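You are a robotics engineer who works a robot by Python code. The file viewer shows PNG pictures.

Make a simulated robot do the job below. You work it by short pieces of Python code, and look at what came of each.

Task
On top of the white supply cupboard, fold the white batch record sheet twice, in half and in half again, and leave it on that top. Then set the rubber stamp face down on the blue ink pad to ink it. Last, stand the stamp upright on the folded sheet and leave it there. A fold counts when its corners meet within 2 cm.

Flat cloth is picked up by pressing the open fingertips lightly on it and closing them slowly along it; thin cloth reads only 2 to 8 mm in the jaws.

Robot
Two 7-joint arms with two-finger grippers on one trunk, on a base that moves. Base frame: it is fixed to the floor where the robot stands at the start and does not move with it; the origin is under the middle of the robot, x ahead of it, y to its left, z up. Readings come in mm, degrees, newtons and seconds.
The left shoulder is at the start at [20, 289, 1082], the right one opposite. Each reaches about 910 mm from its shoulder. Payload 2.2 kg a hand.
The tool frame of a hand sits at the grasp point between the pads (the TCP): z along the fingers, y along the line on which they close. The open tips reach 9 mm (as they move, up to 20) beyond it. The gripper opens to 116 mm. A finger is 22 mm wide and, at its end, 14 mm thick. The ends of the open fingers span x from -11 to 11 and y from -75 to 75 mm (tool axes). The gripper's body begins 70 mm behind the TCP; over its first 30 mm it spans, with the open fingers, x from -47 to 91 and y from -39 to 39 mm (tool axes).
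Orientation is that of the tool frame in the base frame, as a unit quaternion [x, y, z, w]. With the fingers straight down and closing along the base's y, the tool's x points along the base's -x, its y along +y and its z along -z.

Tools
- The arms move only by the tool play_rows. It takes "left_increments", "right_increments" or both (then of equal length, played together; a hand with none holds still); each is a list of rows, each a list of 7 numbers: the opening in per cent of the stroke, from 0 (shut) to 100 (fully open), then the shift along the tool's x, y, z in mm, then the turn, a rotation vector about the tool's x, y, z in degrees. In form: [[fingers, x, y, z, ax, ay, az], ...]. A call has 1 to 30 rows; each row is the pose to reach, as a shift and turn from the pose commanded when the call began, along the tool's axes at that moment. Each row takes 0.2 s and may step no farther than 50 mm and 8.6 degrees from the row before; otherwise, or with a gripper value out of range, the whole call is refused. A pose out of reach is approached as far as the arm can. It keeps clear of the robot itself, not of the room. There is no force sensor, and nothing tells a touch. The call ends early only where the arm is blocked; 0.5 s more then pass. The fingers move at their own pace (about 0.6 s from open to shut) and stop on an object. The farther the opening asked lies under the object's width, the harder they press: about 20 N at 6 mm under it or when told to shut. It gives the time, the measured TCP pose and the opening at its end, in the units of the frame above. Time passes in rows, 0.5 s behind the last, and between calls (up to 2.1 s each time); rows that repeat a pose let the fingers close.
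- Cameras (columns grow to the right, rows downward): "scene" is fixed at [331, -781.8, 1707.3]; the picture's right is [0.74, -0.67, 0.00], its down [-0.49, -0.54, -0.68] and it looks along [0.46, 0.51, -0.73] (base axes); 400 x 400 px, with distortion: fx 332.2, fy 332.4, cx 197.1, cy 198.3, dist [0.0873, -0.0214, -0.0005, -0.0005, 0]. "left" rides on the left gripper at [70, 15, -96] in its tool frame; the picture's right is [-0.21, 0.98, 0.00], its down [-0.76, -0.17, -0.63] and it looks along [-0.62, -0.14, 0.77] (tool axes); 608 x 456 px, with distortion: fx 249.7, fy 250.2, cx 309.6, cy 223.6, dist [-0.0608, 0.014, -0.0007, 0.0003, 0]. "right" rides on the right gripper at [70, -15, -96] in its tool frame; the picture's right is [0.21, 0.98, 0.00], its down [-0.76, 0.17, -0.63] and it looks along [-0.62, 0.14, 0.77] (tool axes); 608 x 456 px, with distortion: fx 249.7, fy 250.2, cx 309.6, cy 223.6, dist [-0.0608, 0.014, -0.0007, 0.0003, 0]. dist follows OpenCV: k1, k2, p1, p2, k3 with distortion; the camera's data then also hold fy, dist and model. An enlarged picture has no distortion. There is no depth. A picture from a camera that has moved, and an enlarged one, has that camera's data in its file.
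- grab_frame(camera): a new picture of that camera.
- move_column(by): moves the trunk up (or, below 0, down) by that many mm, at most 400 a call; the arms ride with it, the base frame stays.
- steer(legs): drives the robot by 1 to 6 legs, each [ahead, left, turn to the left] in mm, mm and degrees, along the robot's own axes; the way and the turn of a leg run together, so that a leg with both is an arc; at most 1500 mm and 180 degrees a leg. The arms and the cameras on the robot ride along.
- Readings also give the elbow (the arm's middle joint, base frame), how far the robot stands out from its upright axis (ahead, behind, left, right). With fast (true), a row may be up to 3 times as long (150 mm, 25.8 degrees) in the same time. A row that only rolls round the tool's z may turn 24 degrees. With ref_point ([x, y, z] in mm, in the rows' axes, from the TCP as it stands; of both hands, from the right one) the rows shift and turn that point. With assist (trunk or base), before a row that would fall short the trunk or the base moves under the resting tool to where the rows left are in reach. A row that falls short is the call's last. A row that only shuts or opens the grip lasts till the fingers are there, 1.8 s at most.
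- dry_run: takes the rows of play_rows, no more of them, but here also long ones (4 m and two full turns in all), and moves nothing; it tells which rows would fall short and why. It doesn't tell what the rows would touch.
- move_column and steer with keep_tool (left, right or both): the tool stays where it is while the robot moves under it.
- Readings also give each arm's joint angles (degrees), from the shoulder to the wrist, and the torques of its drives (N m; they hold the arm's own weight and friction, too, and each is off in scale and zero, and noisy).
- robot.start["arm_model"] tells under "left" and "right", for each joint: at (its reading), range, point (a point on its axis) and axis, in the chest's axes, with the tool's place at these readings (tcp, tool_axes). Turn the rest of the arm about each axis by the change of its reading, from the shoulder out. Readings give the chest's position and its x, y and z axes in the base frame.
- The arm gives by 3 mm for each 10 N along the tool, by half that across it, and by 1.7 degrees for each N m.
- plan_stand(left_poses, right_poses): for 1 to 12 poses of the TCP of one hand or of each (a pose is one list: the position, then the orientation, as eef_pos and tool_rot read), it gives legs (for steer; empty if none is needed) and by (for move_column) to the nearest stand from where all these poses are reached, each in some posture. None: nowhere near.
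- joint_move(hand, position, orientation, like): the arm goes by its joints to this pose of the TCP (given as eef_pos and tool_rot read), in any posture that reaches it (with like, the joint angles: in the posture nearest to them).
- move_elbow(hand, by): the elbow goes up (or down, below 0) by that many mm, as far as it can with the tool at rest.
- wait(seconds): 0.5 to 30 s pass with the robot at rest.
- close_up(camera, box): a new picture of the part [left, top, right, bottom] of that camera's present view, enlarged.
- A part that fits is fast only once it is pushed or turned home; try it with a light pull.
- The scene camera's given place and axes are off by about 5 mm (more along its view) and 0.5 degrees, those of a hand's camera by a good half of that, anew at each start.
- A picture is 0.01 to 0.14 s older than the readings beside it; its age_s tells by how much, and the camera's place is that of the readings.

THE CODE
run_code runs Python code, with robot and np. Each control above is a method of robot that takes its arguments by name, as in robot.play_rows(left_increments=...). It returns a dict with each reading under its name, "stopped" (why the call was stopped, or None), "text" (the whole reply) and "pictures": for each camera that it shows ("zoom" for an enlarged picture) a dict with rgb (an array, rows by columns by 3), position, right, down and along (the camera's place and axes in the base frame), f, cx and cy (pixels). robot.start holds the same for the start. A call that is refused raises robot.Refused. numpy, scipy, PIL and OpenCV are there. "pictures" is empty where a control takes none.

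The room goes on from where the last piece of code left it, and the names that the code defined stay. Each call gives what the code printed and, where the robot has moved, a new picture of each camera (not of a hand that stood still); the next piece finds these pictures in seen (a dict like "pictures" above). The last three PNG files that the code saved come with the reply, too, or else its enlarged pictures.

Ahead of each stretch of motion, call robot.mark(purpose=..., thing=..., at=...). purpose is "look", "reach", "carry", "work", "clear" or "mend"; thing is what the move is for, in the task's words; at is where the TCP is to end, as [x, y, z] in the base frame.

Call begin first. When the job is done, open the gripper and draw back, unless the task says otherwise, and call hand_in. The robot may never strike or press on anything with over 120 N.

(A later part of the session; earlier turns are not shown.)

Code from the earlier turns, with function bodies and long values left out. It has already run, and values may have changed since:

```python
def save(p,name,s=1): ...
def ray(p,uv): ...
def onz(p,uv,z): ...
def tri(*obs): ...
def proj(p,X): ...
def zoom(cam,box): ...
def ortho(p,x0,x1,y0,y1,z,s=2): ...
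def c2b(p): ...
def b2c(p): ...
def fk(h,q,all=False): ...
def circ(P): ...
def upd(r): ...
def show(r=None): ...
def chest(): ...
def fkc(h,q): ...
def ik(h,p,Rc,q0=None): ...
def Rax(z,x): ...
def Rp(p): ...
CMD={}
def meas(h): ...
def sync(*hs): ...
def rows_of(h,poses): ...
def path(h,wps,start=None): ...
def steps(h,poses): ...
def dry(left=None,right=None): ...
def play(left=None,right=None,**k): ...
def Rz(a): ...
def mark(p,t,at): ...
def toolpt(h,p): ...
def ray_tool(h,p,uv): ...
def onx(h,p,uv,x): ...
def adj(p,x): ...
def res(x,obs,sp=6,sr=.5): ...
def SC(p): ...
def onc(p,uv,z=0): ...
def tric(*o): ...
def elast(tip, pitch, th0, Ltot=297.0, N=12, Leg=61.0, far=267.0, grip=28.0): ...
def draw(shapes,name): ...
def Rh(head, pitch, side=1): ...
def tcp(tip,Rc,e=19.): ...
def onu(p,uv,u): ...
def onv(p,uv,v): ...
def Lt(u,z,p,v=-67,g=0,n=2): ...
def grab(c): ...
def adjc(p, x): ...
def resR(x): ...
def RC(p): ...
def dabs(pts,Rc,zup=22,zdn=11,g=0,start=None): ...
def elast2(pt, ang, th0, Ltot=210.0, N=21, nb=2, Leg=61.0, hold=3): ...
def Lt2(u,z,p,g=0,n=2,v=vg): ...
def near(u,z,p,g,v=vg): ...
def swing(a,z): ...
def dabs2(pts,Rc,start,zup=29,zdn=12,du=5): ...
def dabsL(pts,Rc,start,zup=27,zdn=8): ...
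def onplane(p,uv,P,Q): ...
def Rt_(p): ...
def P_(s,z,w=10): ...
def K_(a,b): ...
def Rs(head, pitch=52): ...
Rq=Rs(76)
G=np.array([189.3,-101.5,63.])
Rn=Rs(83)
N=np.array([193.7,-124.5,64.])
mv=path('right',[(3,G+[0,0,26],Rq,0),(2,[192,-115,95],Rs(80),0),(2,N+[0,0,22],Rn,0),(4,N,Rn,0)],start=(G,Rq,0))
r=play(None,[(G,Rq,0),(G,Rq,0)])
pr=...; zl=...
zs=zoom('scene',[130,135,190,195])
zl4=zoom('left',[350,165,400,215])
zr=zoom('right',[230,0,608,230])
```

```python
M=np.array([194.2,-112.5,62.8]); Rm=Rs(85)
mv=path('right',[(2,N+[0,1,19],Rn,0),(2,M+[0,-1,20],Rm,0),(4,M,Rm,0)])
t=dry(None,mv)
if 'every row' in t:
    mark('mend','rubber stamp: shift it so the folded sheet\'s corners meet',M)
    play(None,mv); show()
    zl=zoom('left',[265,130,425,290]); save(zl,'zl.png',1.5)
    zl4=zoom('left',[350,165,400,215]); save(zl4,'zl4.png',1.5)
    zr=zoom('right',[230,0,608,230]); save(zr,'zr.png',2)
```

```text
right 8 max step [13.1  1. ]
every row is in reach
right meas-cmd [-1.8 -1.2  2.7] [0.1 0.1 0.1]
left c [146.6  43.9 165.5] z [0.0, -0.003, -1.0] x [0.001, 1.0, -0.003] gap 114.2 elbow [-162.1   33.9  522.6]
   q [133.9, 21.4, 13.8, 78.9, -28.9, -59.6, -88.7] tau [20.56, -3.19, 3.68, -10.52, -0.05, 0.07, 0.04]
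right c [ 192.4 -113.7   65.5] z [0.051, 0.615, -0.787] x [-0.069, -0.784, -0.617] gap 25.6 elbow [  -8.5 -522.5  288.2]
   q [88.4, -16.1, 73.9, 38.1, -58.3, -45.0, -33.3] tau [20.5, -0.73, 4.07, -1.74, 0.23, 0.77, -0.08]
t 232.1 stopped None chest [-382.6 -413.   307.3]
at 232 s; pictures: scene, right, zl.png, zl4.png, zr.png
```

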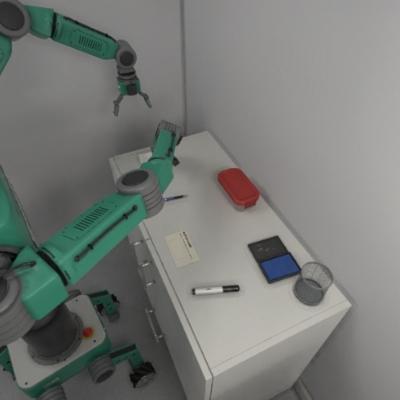

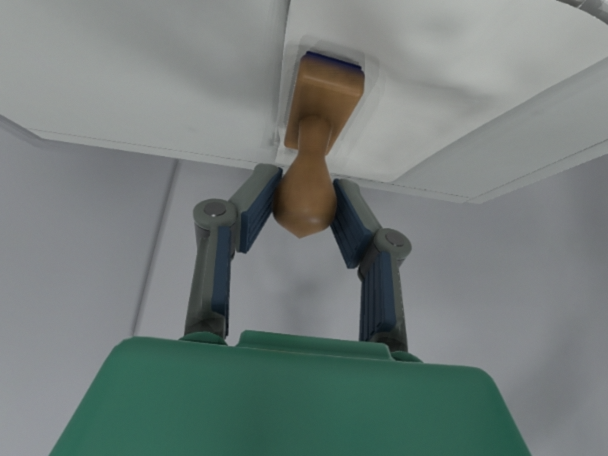

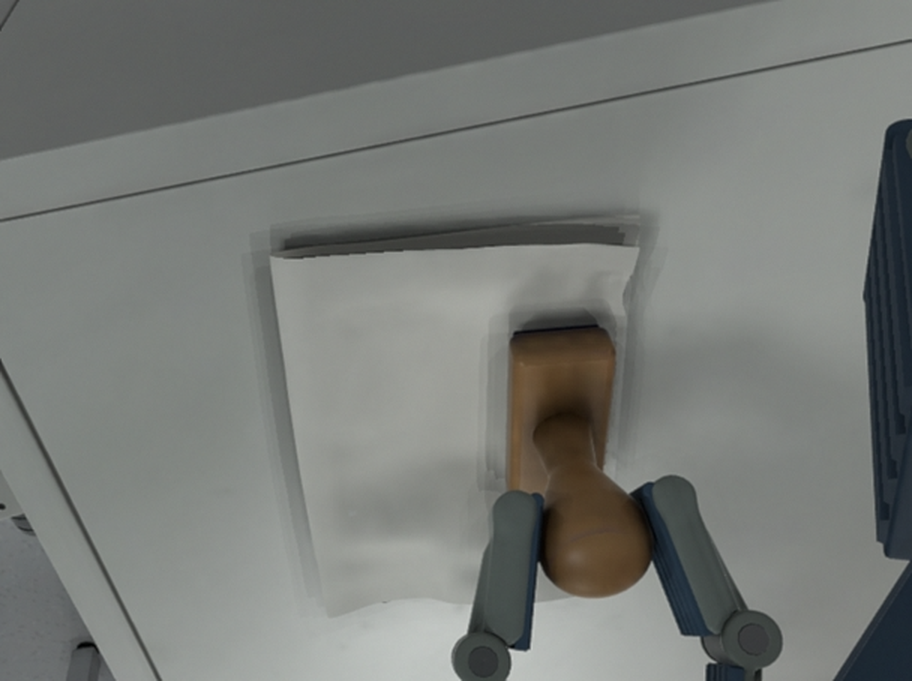

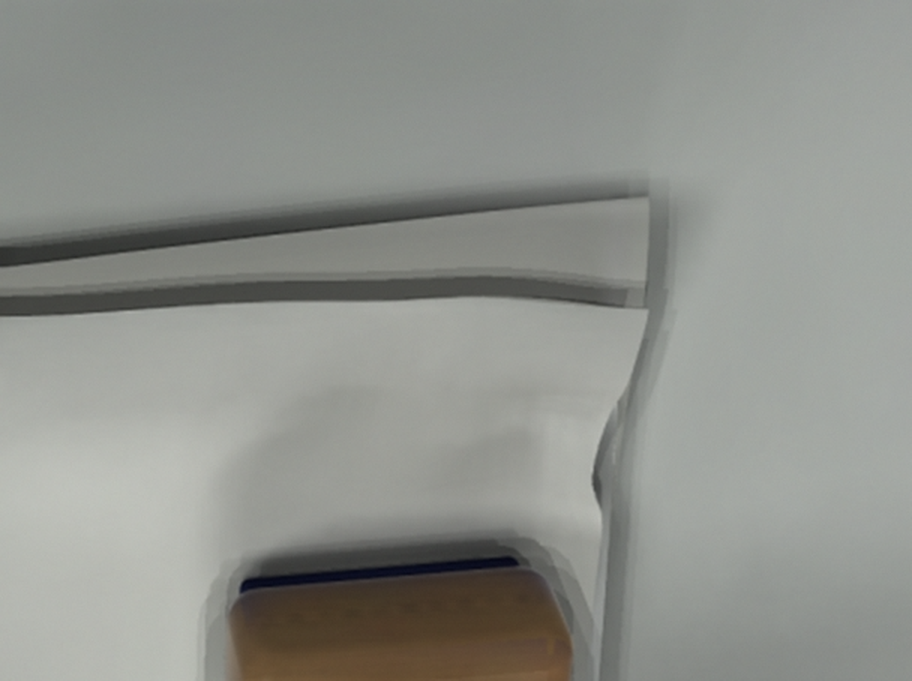

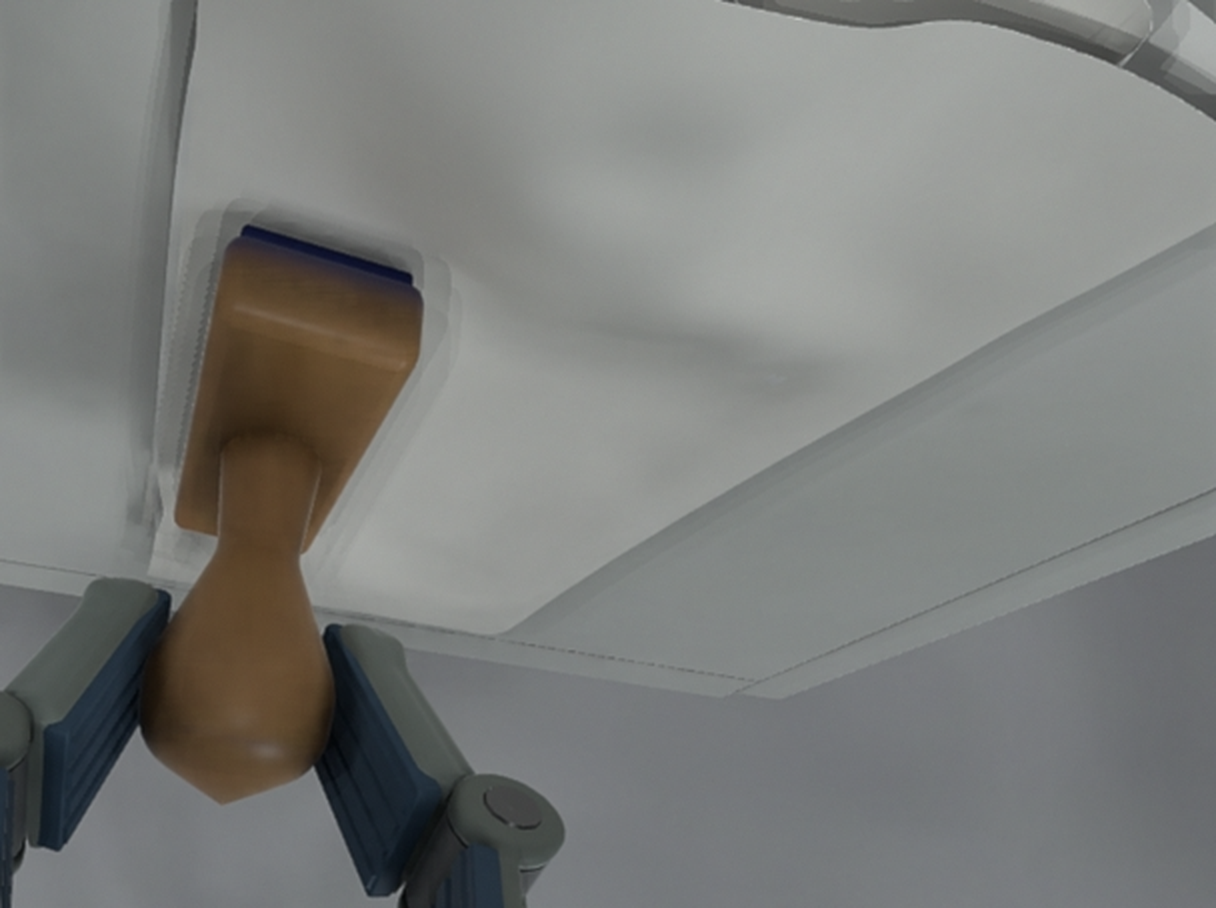

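```python
print('top far-left',tric((zl4,np.array([648,310])/1.5),(zr,np.array([149,575])/2)))
for z in (0,2,4): print('bottom far-left',onc(zl4,np.array([648,197])/1.5,z))
print('fold left',tric((zl,np.array([271,257])/1.5),(zr,np.array([500,634])/2)))
for uv in [(241,584),(517,559)]:
    print('stamp front edge', [onc(zl4,np.array(uv)/1.5,z) for z in (2,4)])
for uv in [(243,230),(412,277)]:
    print('stamp near edge', [onc(zr,np.array(uv)/2,z) for z in (2,4)])
zl3=zoom('left',[310,235,390,295]); save(zl3,'zl3.png',1.5)
pr=grab('right'); save(pr,'r.png',1.5)
zs=zoom('scene',[130,135,190,195]); save(zs,'zs.png',2)
```

```text
top far-left (array([220.7, -52.6,  12.7]), [0.4, 0.4])
bottom far-left [223.5 -49.4   0. ]
bottom far-left [223.  -48.1   2. ]
bottom far-left [222.5 -46.9   4. ]
fold left (array([121.9, -36.4,   6.3]), [2.4, 2.4])
stamp front edge [array([184.6, -82. ,   2. ]), array([184.5, -80.5,   4. ])]
stamp front edge [array([210.3, -84.8,   2. ]), array([209.9, -83.2,   4. ])]
stamp near edge [array([ 205.2, -142. ,    2. ]), array([ 205.1, -143.8,    4. ])]
stamp near edge [array([ 180.3, -139.5,    2. ]), array([ 180.7, -141.3,    4. ])]
at 232 s; pictures: zl3.png, r.png, zs.png
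```

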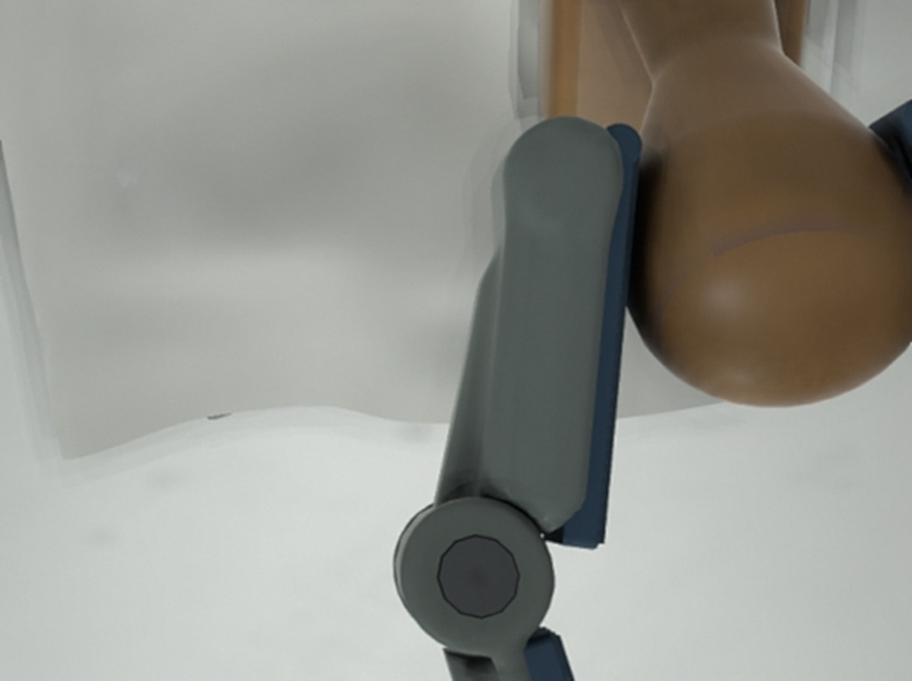

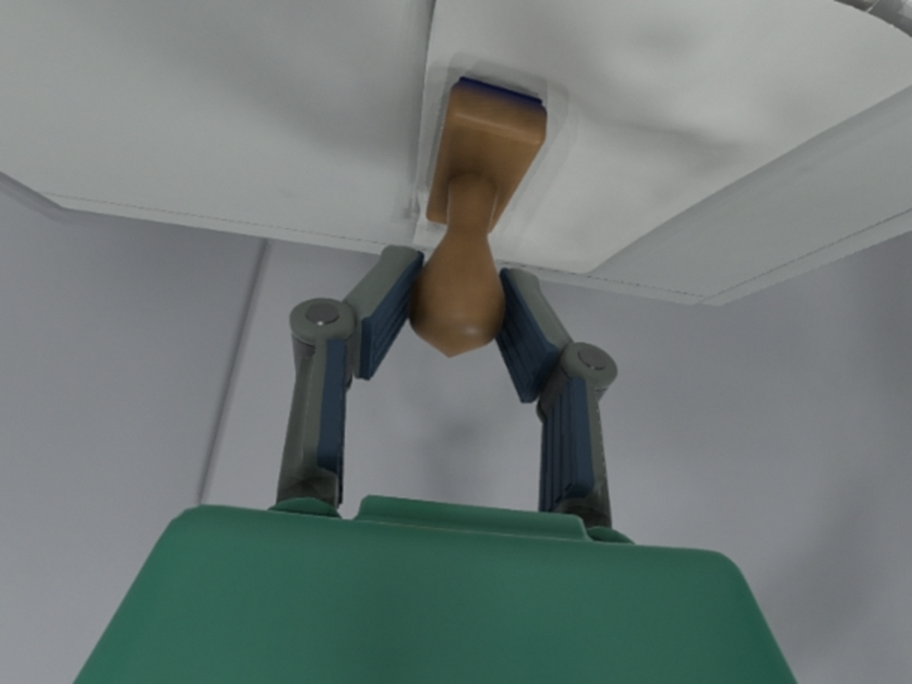

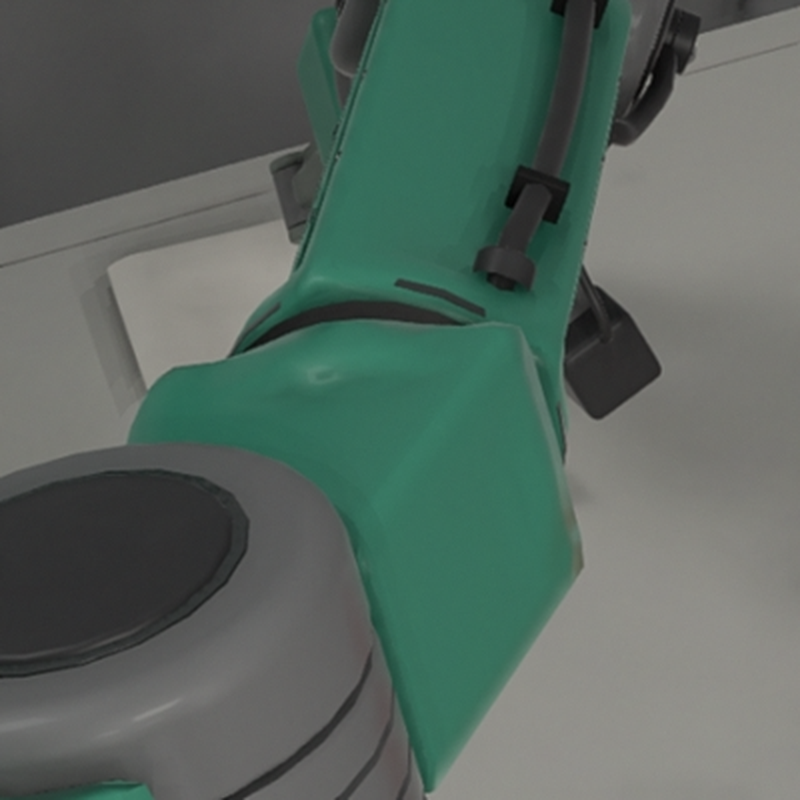

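```python
M2=np.array([193.6,-121.5,62.8])
mv=path('right',[(2,M+[0,0,20],Rm,0),(1,(M+M2)/2+[0,0,25],Rm,0),(1,M2+[0,0,21],Rm,0),(4,M2,Rm,0)])
t=dry(None,mv)
if 'every row' in t:
    mark('mend','rubber stamp: shift it so the folded sheet\'s corners meet',M2)
    play(None,mv); show()
    zl=zoom('left',[265,130,425,290]); save(zl,'zl.png',1.5)
    zl4=zoom('left',[350,165,400,215]); save(zl4,'zl4.png',1.5)
    zr=zoom('right',[230,0,608,230]); save(zr,'zr.png',2)
```

```text
right 8 max step [11.7  0. ]
every row is in reach
right meas-cmd [-0.9 -0.2  2. ] [0.1 0.1 0.1]
left c [146.6  43.9 165.5] z [0.0, -0.003, -1.0] x [0.001, 1.0, -0.003] gap 114.2 elbow [-162.    37.9  528.5]
   q [133.3, 21.4, 13.7, 79.1, -29.1, -58.7, -88.6] tau [20.42, -1.96, 3.18, -10.61, 0.0, 0.03, 0.06]
right c [ 192.7 -121.7   64.8] z [0.051, 0.615, -0.787] x [-0.069, -0.784, -0.617] gap 25.6 elbow [  -0.1 -536.   291.8]
   q [87.0, -13.7, 76.6, 41.6, -63.6, -44.7, -31.0] tau [20.9, -1.19, 4.33, -1.36, 0.22, 0.68, -0.05]
t 234.0 stopped None chest [-381.3 -414.3  315. ]
at 234 s; pictures: scene, right, zl.png, zl4.png, zr.png
```

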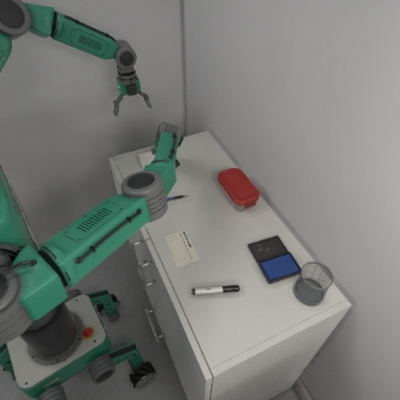

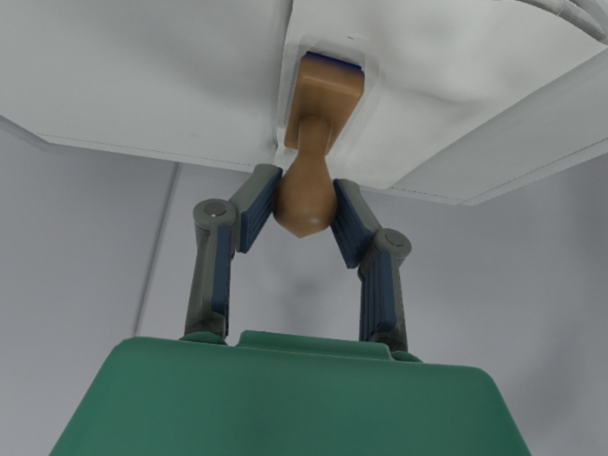

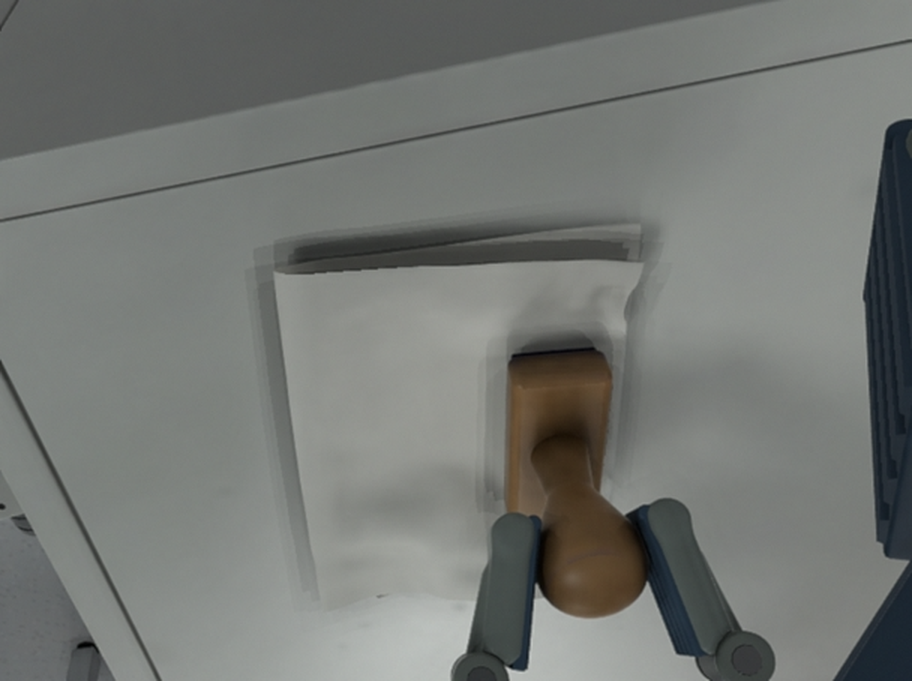

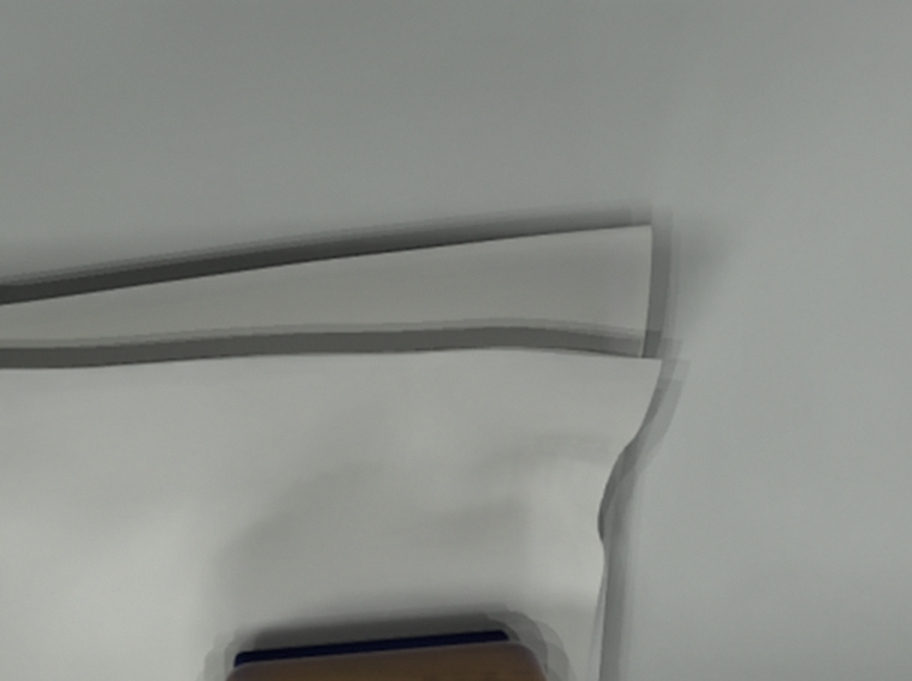

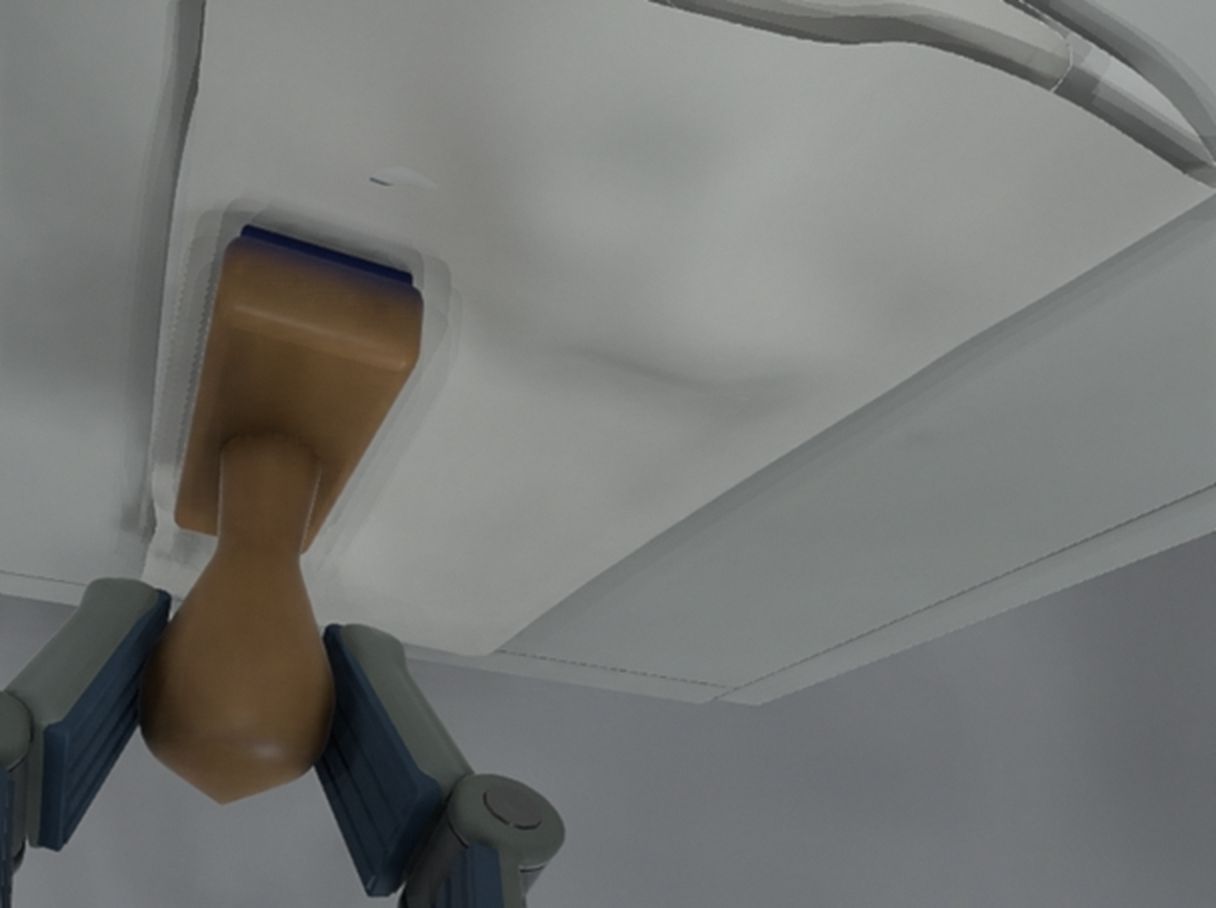

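```python
mark('clear','rubber stamp',M2)
play(None,[(M2,Rm,30),(M2,Rm,42)]); show()
zl=zoom('left',[265,130,425,290]); save(zl,'zl.png',1.5)
zl4=zoom('left',[350,165,400,215]); save(zl4,'zl4.png',1.5)
```

```text
right meas-cmd [-1.4 -0.2  1.9] [-0.1  0.3  0.1]
left c [146.6  43.9 165.5] z [0.0, -0.003, -1.0] x [0.001, 1.0, -0.003] gap 114.2 elbow [-162.    37.9  528.5]
   q [133.3, 21.4, 13.7, 79.1, -29.1, -58.7, -88.6] tau [20.01, -2.93, 3.78, -11.17, -0.04, 0.07, 0.07]
right c [ 192.2 -121.7   64.7] z [0.048, 0.612, -0.789] x [-0.07, -0.786, -0.614] gap 47.6 elbow [  -0.1 -536.   291.8]
   q [87.0, -13.8, 76.6, 41.4, -63.5, -45.0, -31.1] tau [20.83, -1.42, 4.49, -1.62, 0.27, 0.75, -0.1]
t 235.5 stopped None chest [-381.4 -414.3  315. ]
at 236 s; pictures: scene, right, zl.png, zl4.png
```

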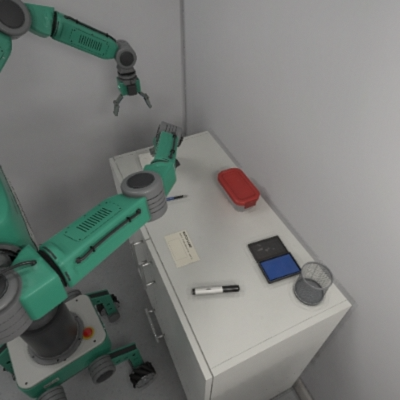

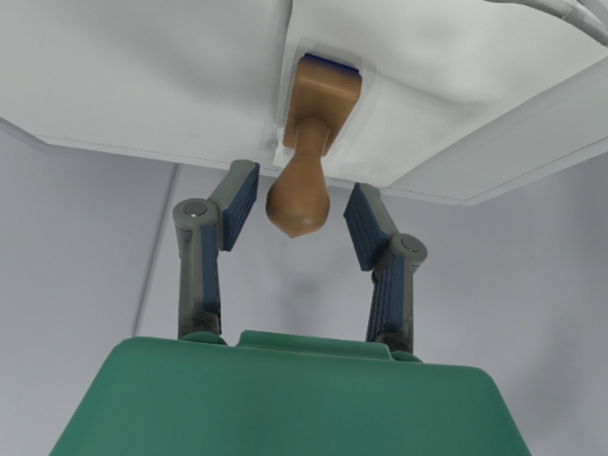

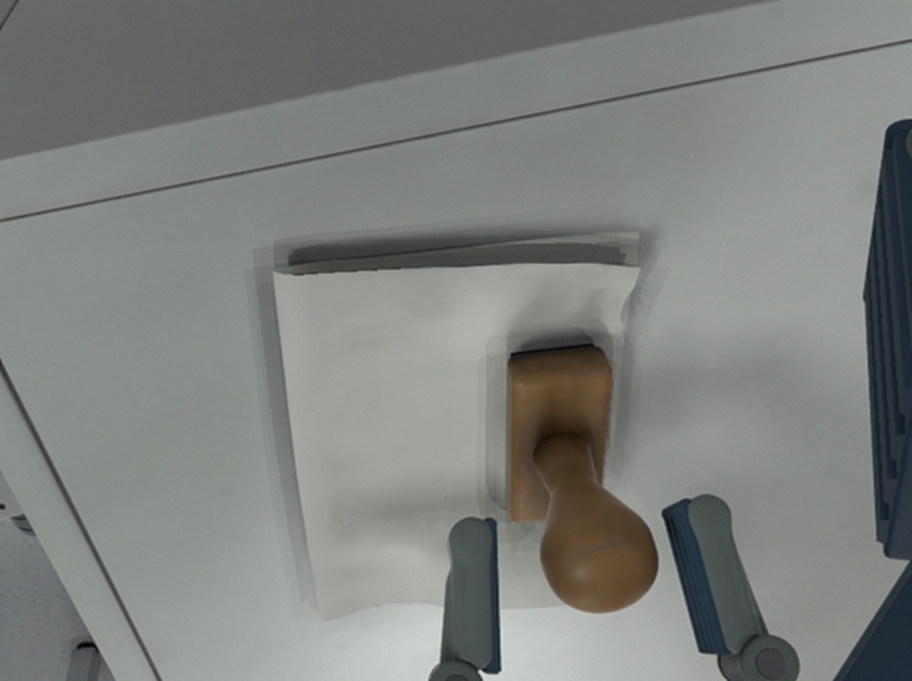

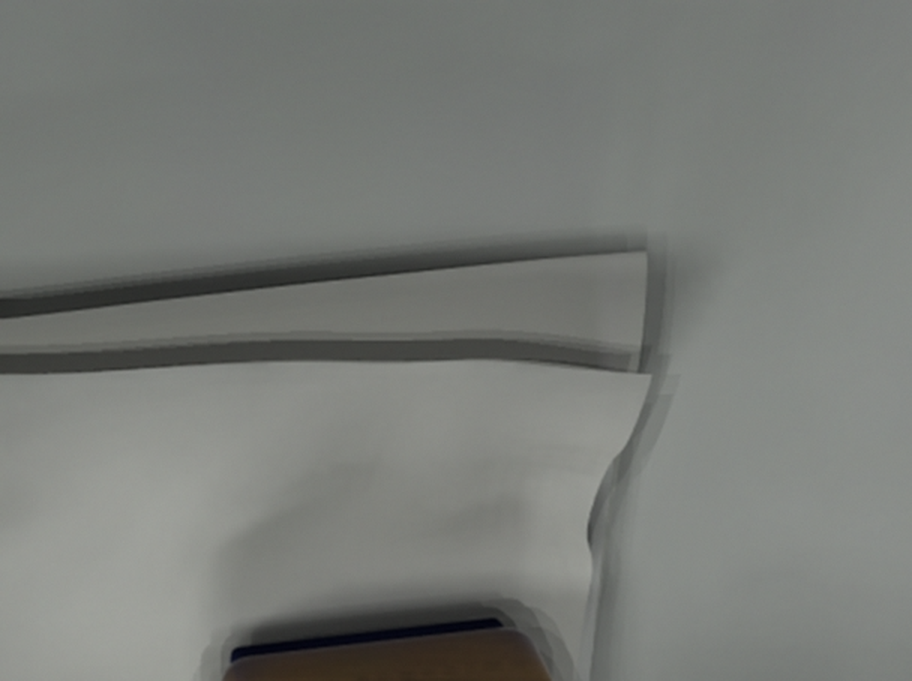

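```python
p0=CMD['right'][0].copy(); zt=Rm[:,2]
end=np.array([165.,-290.,150.])
rows=path('right',[(3,p0-48*zt,Rm,68),(3,[177,-222,136],Rs(79),100),(3,end,Rs(74),100)])
t=dry(None,rows)
if 'every row' in t:
    mark('clear','rubber stamp',end)
    play(None,rows); show()
    zl=zoom('left',[265,130,425,290]); save(zl,'zl.png',1.5)
    zl4=zoom('left',[350,165,400,215]); save(zl4,'zl4.png',1.5)
    zr=zoom('right',[275,65,395,185]); save(zr,'zr.png',2)
```

```text
right 9 max step [29.5  2. ]
every row is in reach
right meas-cmd [-2.3 -2.3  3.3] [ 0.2 -0.1  0.2]
left c [146.5  44.  165.3] z [0.0, -0.003, -1.0] x [0.001, 1.0, -0.003] gap 114.2 elbow [-161.5   35.3  524.3]
   q [133.1, 21.6, 13.7, 79.0, -29.1, -58.6, -88.7] tau [20.46, -3.18, 2.96, -9.96, -0.06, -0.02, -0.02]
right c [ 162.7 -292.3  153.3] z [0.169, 0.595, -0.786] x [-0.214, -0.756, -0.619] gap 114.2 elbow [  22.1 -722.4  424.2]
   q [109.8, 15.9, 64.0, 92.5, -74.5, -31.7, 5.5] tau [18.76, -0.16, 6.68, -3.12, 0.03, 0.81, -0.14]
t 238.4 stopped None chest [-382.6 -414.7  315.5]
at 238 s; pictures: scene, right, zl.png, zl4.png, zr.png
```

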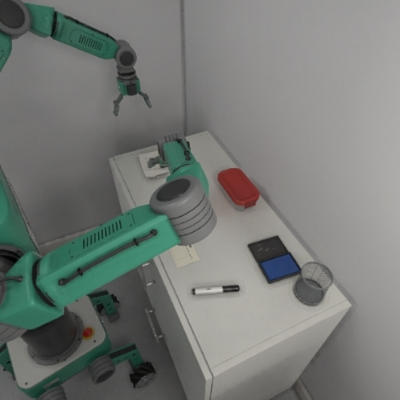

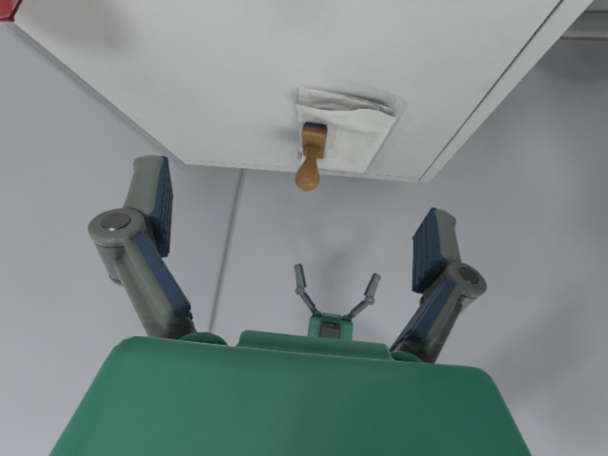

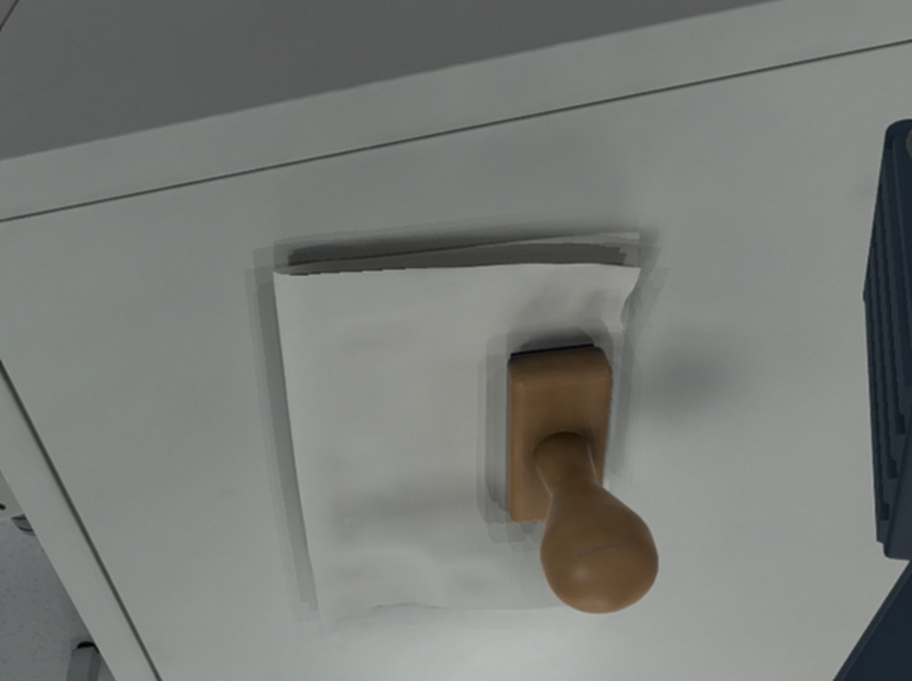

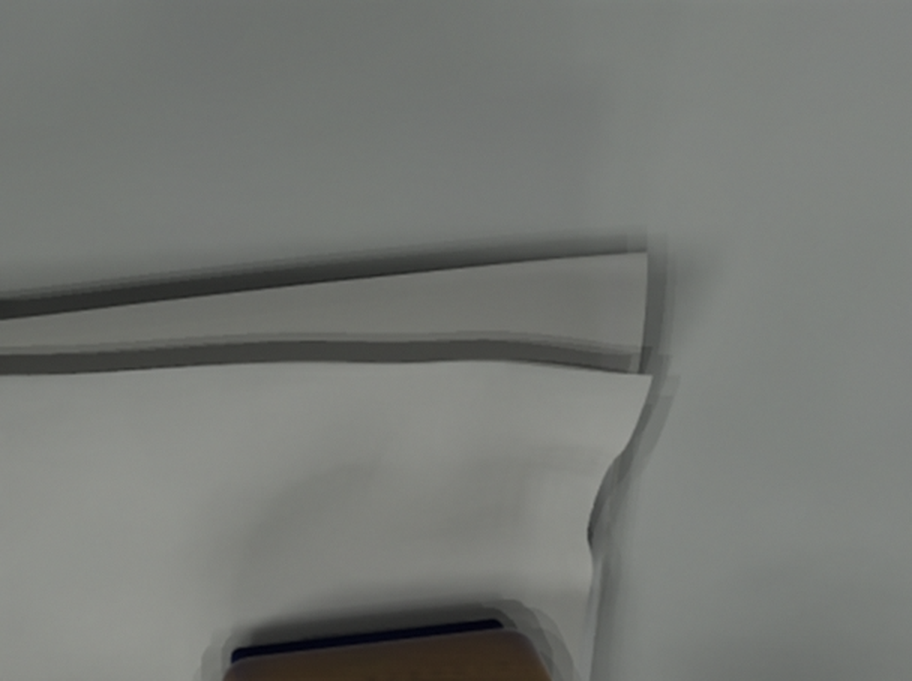

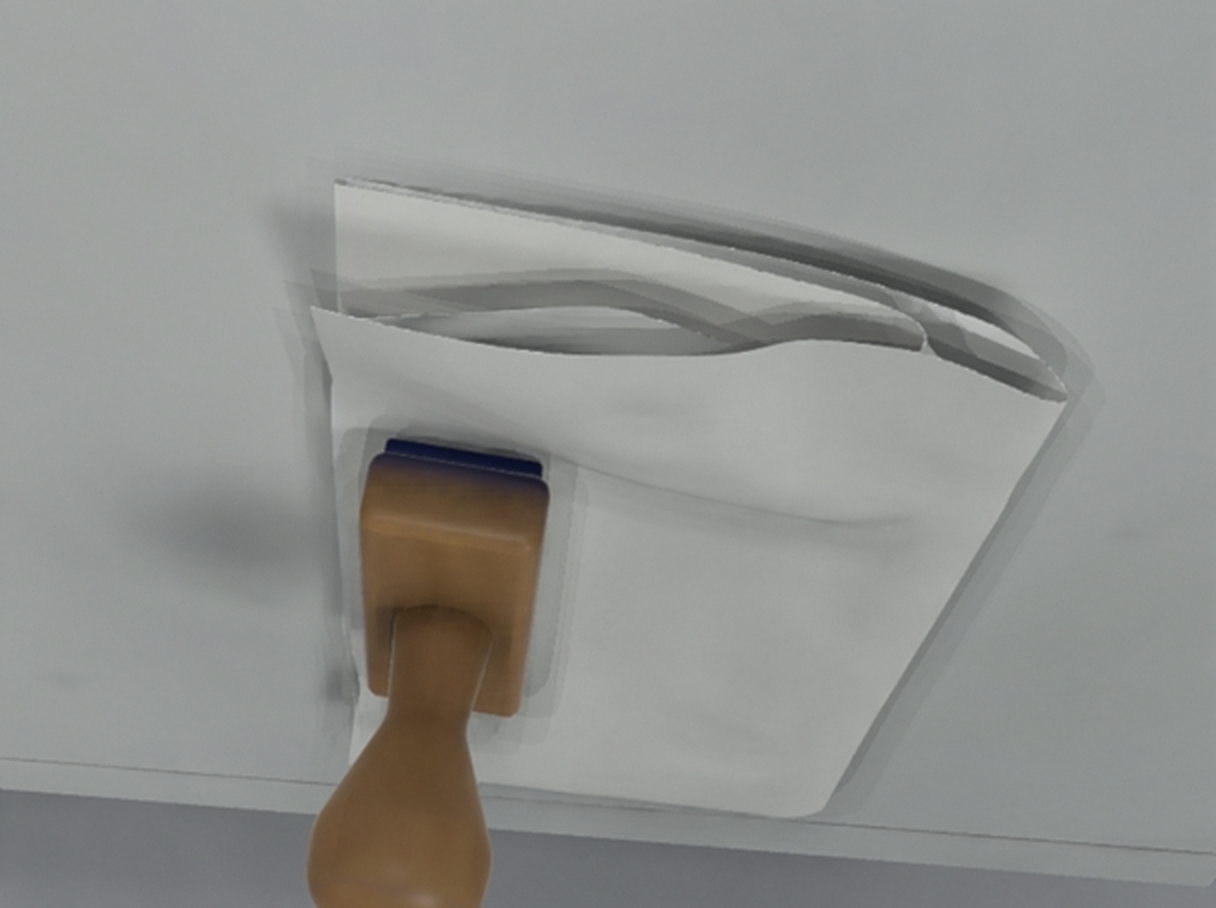

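```python
zr3=zoom('right',[275,70,335,130]); save(zr3,'zr3.png',2)
zl3=zoom('left',[310,235,390,295]); 
im=zl3['rgb'].astype(float); from PIL import Image
a=np.clip((im-np.percentile(im.mean(2),35))*4+60,0,255).astype(np.uint8); Image.fromarray(a).resize((912,681),Image.BICUBIC).save('zl3.png')
zs=zoom('scene',[130,135,190,195]); save(zs,'zs.png',2)
for z in (0,2,4): print('bottom right',onc(zr,np.array([346,178])/2,z),' 2nd',onc(zr,np.array([335,182])/2,z+1))
for z in (10,13,16,19,22): print('top right',onc(zr,np.array([310,306])/2,z))
for z in (0,2,4): print('bottom far-left',onc(zl4,np.array([647,253])/1.5,z))
for z in (10,13,16,19): print('top far-left',onc(zl4,np.array([651,376])/1.5,z))
pr=grab('right')
print('knob',tric((zl,np.array([599,555])/1.5),(zr,np.array([400,862])/2)))
for uv in [(232,652),(501,621)]: print('stamp front edge', [onc(zl4,np.array(uv)/1.5,z) for z in (2,4)])
for uv in [(387,441),(541,464)]: print('stamp near edge', [onc(zr,np.array(uv)/2,z) for z in (2,4)])
```

```text
bottom right [ 202.  -203.7    0. ]  2nd [ 203.3 -204.     1. ]
bottom right [ 201.4 -205.9    2. ]  2nd [ 202.7 -206.2    3. ]
bottom right [ 200.8 -208.1    4. ]  2nd [ 202.1 -208.4    5. ]
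top right [ 207.5 -191.3   10. ]
top right [ 206.5 -195.    13. ]
top right [ 205.4 -198.6   16. ]
top right [ 204.4 -202.3   19. ]
top right [ 203.3 -206.    22. ]
bottom far-left [223.2 -55.1   0. ]
bottom far-left [222.8 -53.7   2. ]
bottom far-left [222.3 -52.4   4. ]
top far-left [221.  -61.2  10. ]
top far-left [220.3 -59.1  13. ]
top far-left [219.6 -57.   16. ]
top far-left [218.9 -54.9  19. ]
knob (array([ 196.1, -120.1,   61.1]), [0.1, 0.1])
stamp front edge [array([183. , -89.9,   2. ]), array([182.8, -88.3,   4. ])]
stamp front edge [array([208.4, -91.7,   2. ]), array([208.1, -90.1,   4. ])]
stamp near edge [array([ 202.6, -151.1,    2. ]), array([ 201.9, -153.9,    4. ])]
stamp near edge [array([ 177.7, -147.2,    2. ]), array([ 177.4, -150. ,    4. ])]
at 238 s; pictures: zr3.png, zl3.png, zs.png
```

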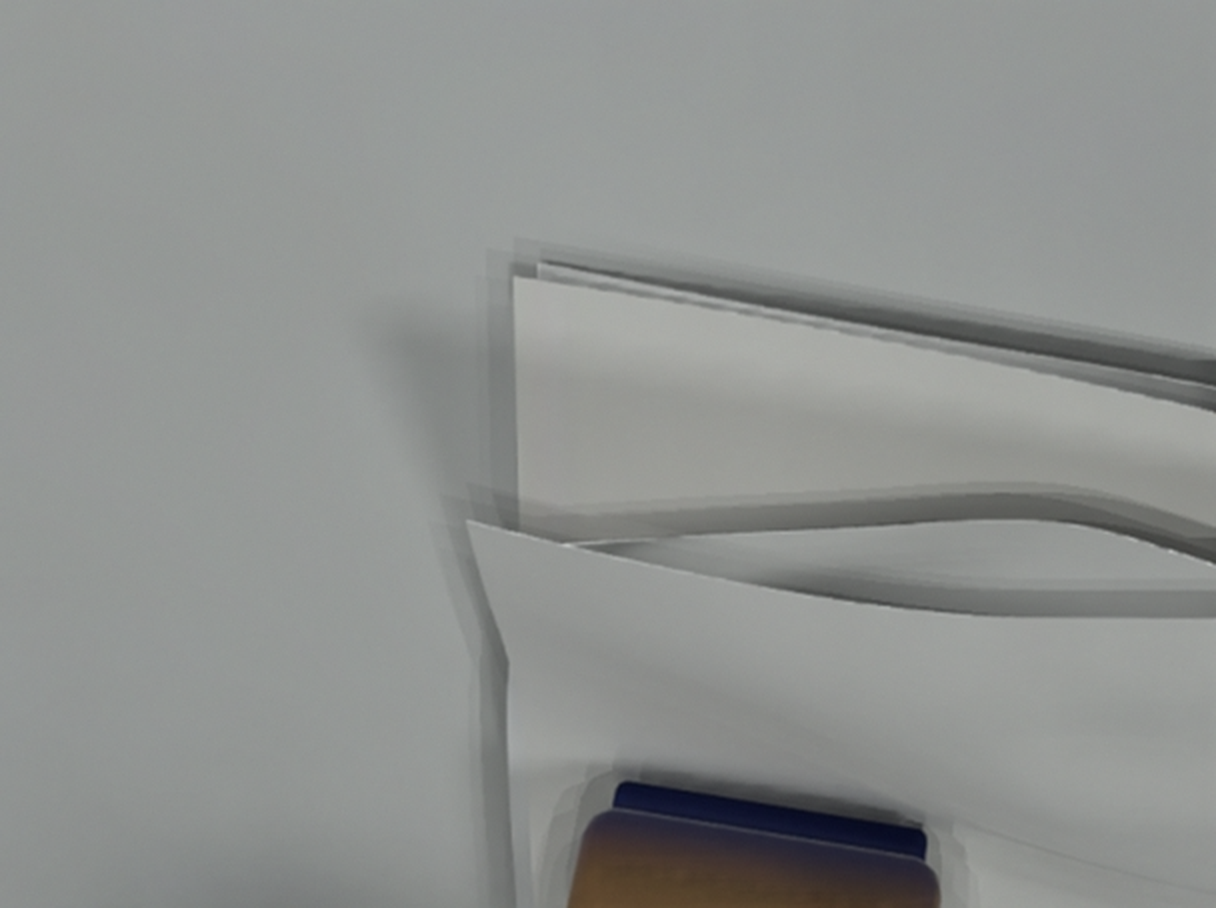

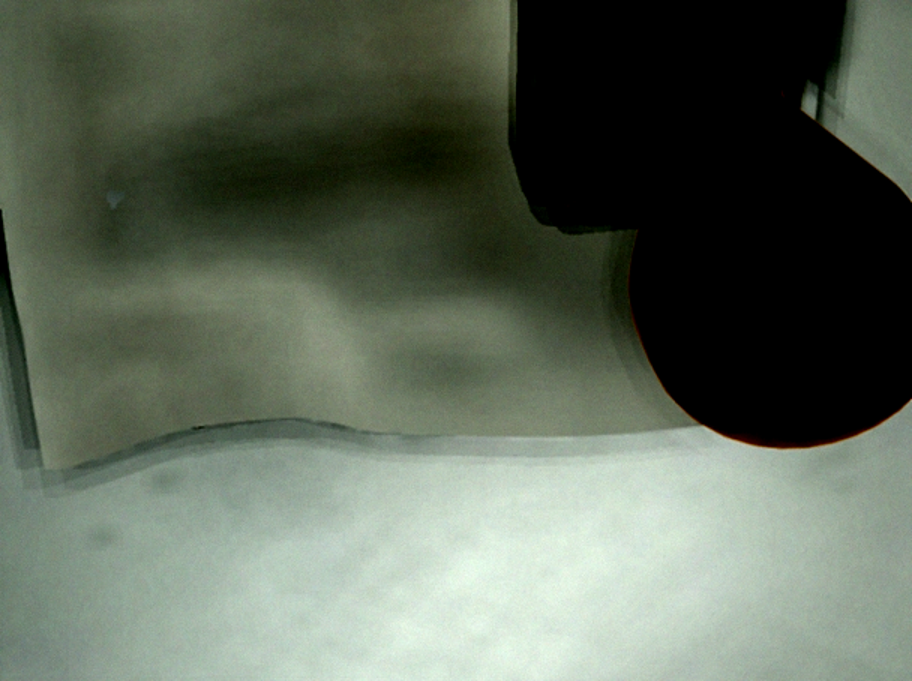

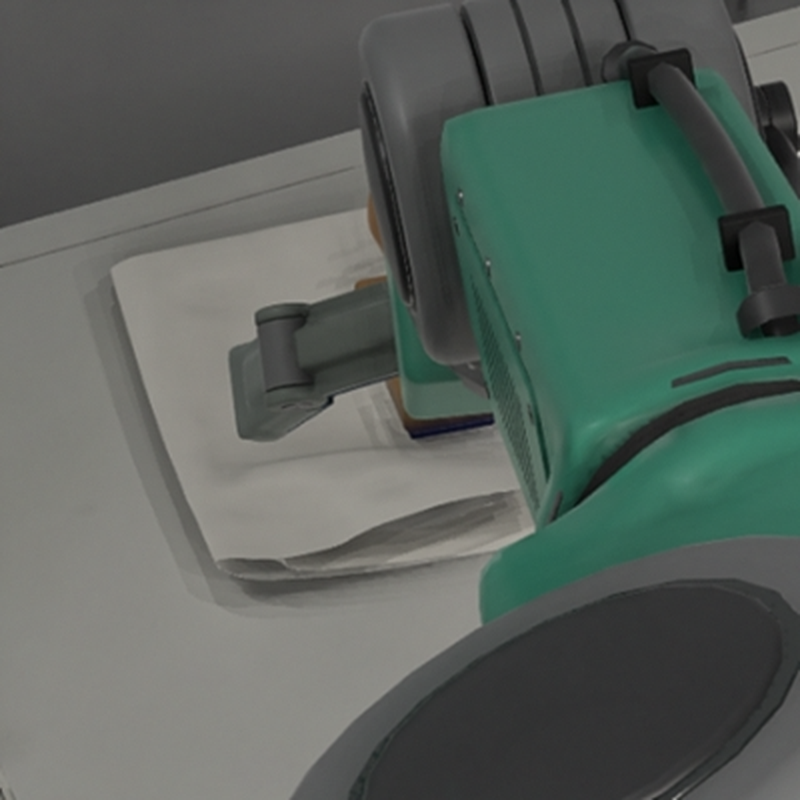

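```python
c1=onc(zr3,np.array([539,263])/2,0.5); c2=onc(zr3,np.array([514,277])/2,2.0)
print('c1',c1,'c2',c2)
for uv in [(830,405),(840,415),(830,395),(830,425)]:
    X,e=tric((zr3,np.array([467,520])/2),(zl3,np.array(uv)/1.5)); print(uv,X,e,'d14',np.linalg.norm(X-c1),'d24',np.linalg.norm(X-c2))
for uv in [(482,551),(520,548),(560,545)]:
    for z in (10,12,14,16):
        X=onc(zr3,np.array(uv)/2,z); print('c3',uv,X,round(np.linalg.norm(X-c1),1),round(np.linalg.norm(X-c2),1))
print('fold right',tric((zl3,np.array([47,470])/1.5),(zr,np.array([1067,400])/2)))
print('fold left',tric((zl,np.array([274,272])/1.5),(SC(zs),np.array([111,268])/2)))
zr5=zoom('right',[280,130,330,180]); save(zr5,'zr5.png',1.5)
```

```text
c1 [ 201.7 -204.4    0.5] c2 [ 203.2 -204.8    2. ]
(830, 405) [ 206.9 -197.6   15.5] [1.3, 1.3] d14 17.276681675979603 d24 15.74295826661991
(840, 415) [ 207.3 -198.5   16.4] [2.0, 2.0] d14 17.8658589865047 d24 16.24715347129056
(830, 395) [ 207.1 -196.6   14.7] [1.3, 1.3] d14 17.078458315646426 d24 15.605507906043568
(830, 425) [ 206.4 -199.6   17.2] [1.4, 1.4] d14 17.972037046723727 d24 16.350791595779555
c3 (482, 551) [ 206.8 -188.1   10. ] 19.6 18.9
c3 (482, 551) [ 206.1 -190.6   12. ] 18.5 17.6
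c3 (482, 551) [ 205.5 -193.    14. ] 18.0 16.9
c3 (482, 551) [ 204.8 -195.5   16. ] 18.1 16.8
c3 (520, 548) [ 204.  -188.5   10. ] 18.6 18.1
c3 (520, 548) [ 203.3 -191.    12. ] 17.7 17.0
c3 (520, 548) [ 202.7 -193.5   14. ] 17.4 16.5
c3 (520, 548) [ 202. -196.   16.] 17.6 16.6
c3 (560, 545) [ 201. -189.   10.] 18.1 17.8
c3 (560, 545) [ 200.4 -191.5   12. ] 17.3 16.8
c3 (560, 545) [ 199.8 -194.    14. ] 17.2 16.5
c3 (560, 545) [ 199.2 -196.4   16. ] 17.6 16.8
fold right (array([ 103.3, -187.1,   16.6]), [0.7, 0.7])
fold left (array([119.2, -40.3,   9.3]), [0.5, 0.5])
at 238 s; pictures: zr5.png
```

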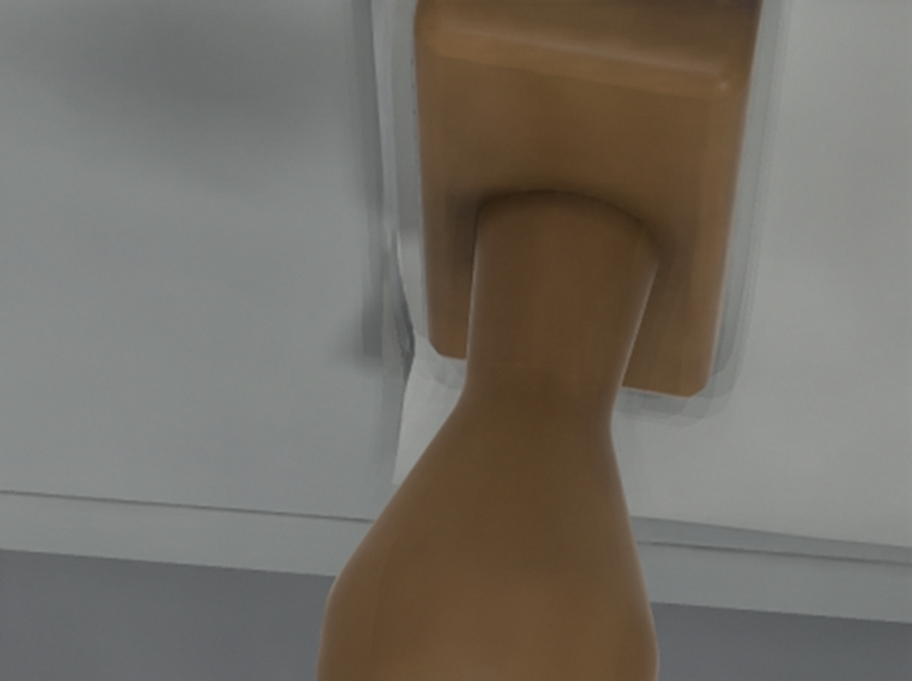

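```python
X,e=tric((zr5,np.array([394,484])/1.5),(zl4,np.array([651,376])/1.5)); print(X,e)
for z in (0,2,4): print(np.linalg.norm(X-onc(zl4,np.array([647,253])/1.5,z)))
s0=robot.start['pictures']['scene']['rgb']; s1=grab('scene')['rgb']
Image.fromarray(np.hstack([s0[110:390,90:370],s1[110:390,90:370]])).resize((1400,700),Image.BICUBIC).save('cmp.png')
```

```text
[220.3 -58.8  13.5] [0.1, 0.1]
14.304845653193187
12.784261736145451
11.578472302275472
at 238 s; pictures: cmp.png
```

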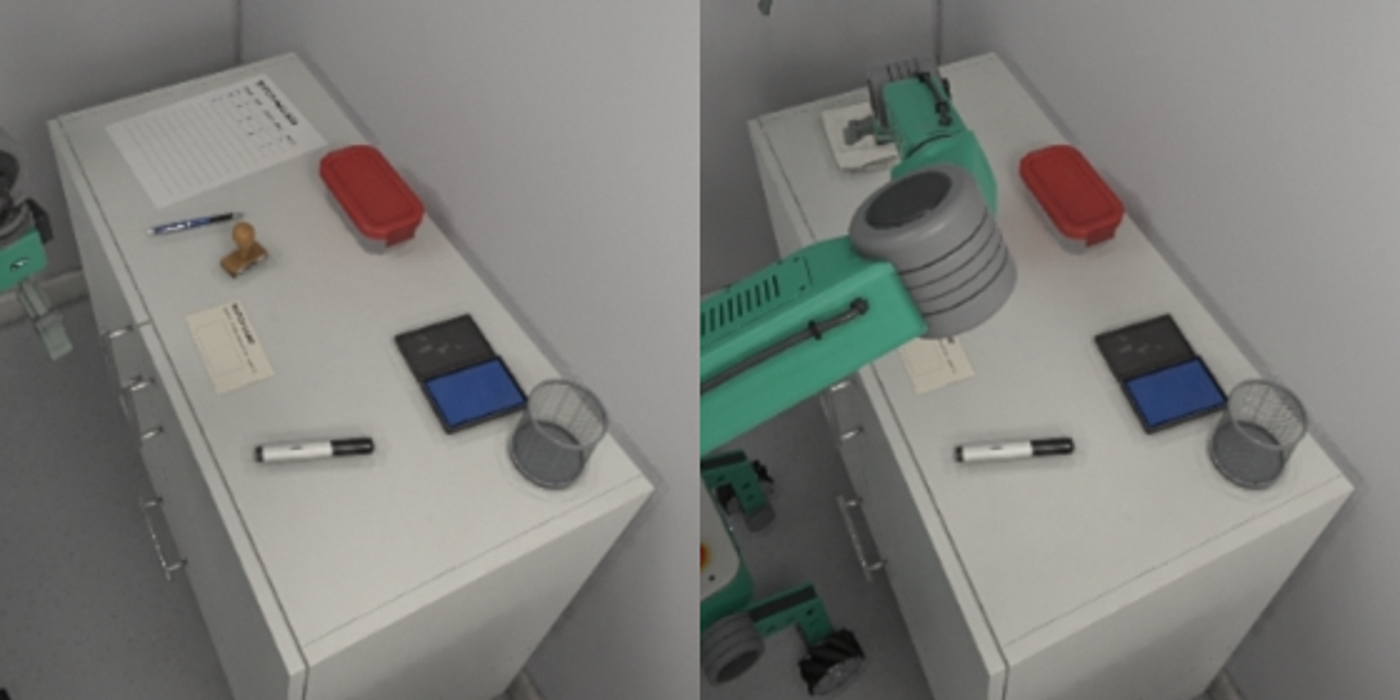

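Request:
hand_in()

```text
Handed in.
```

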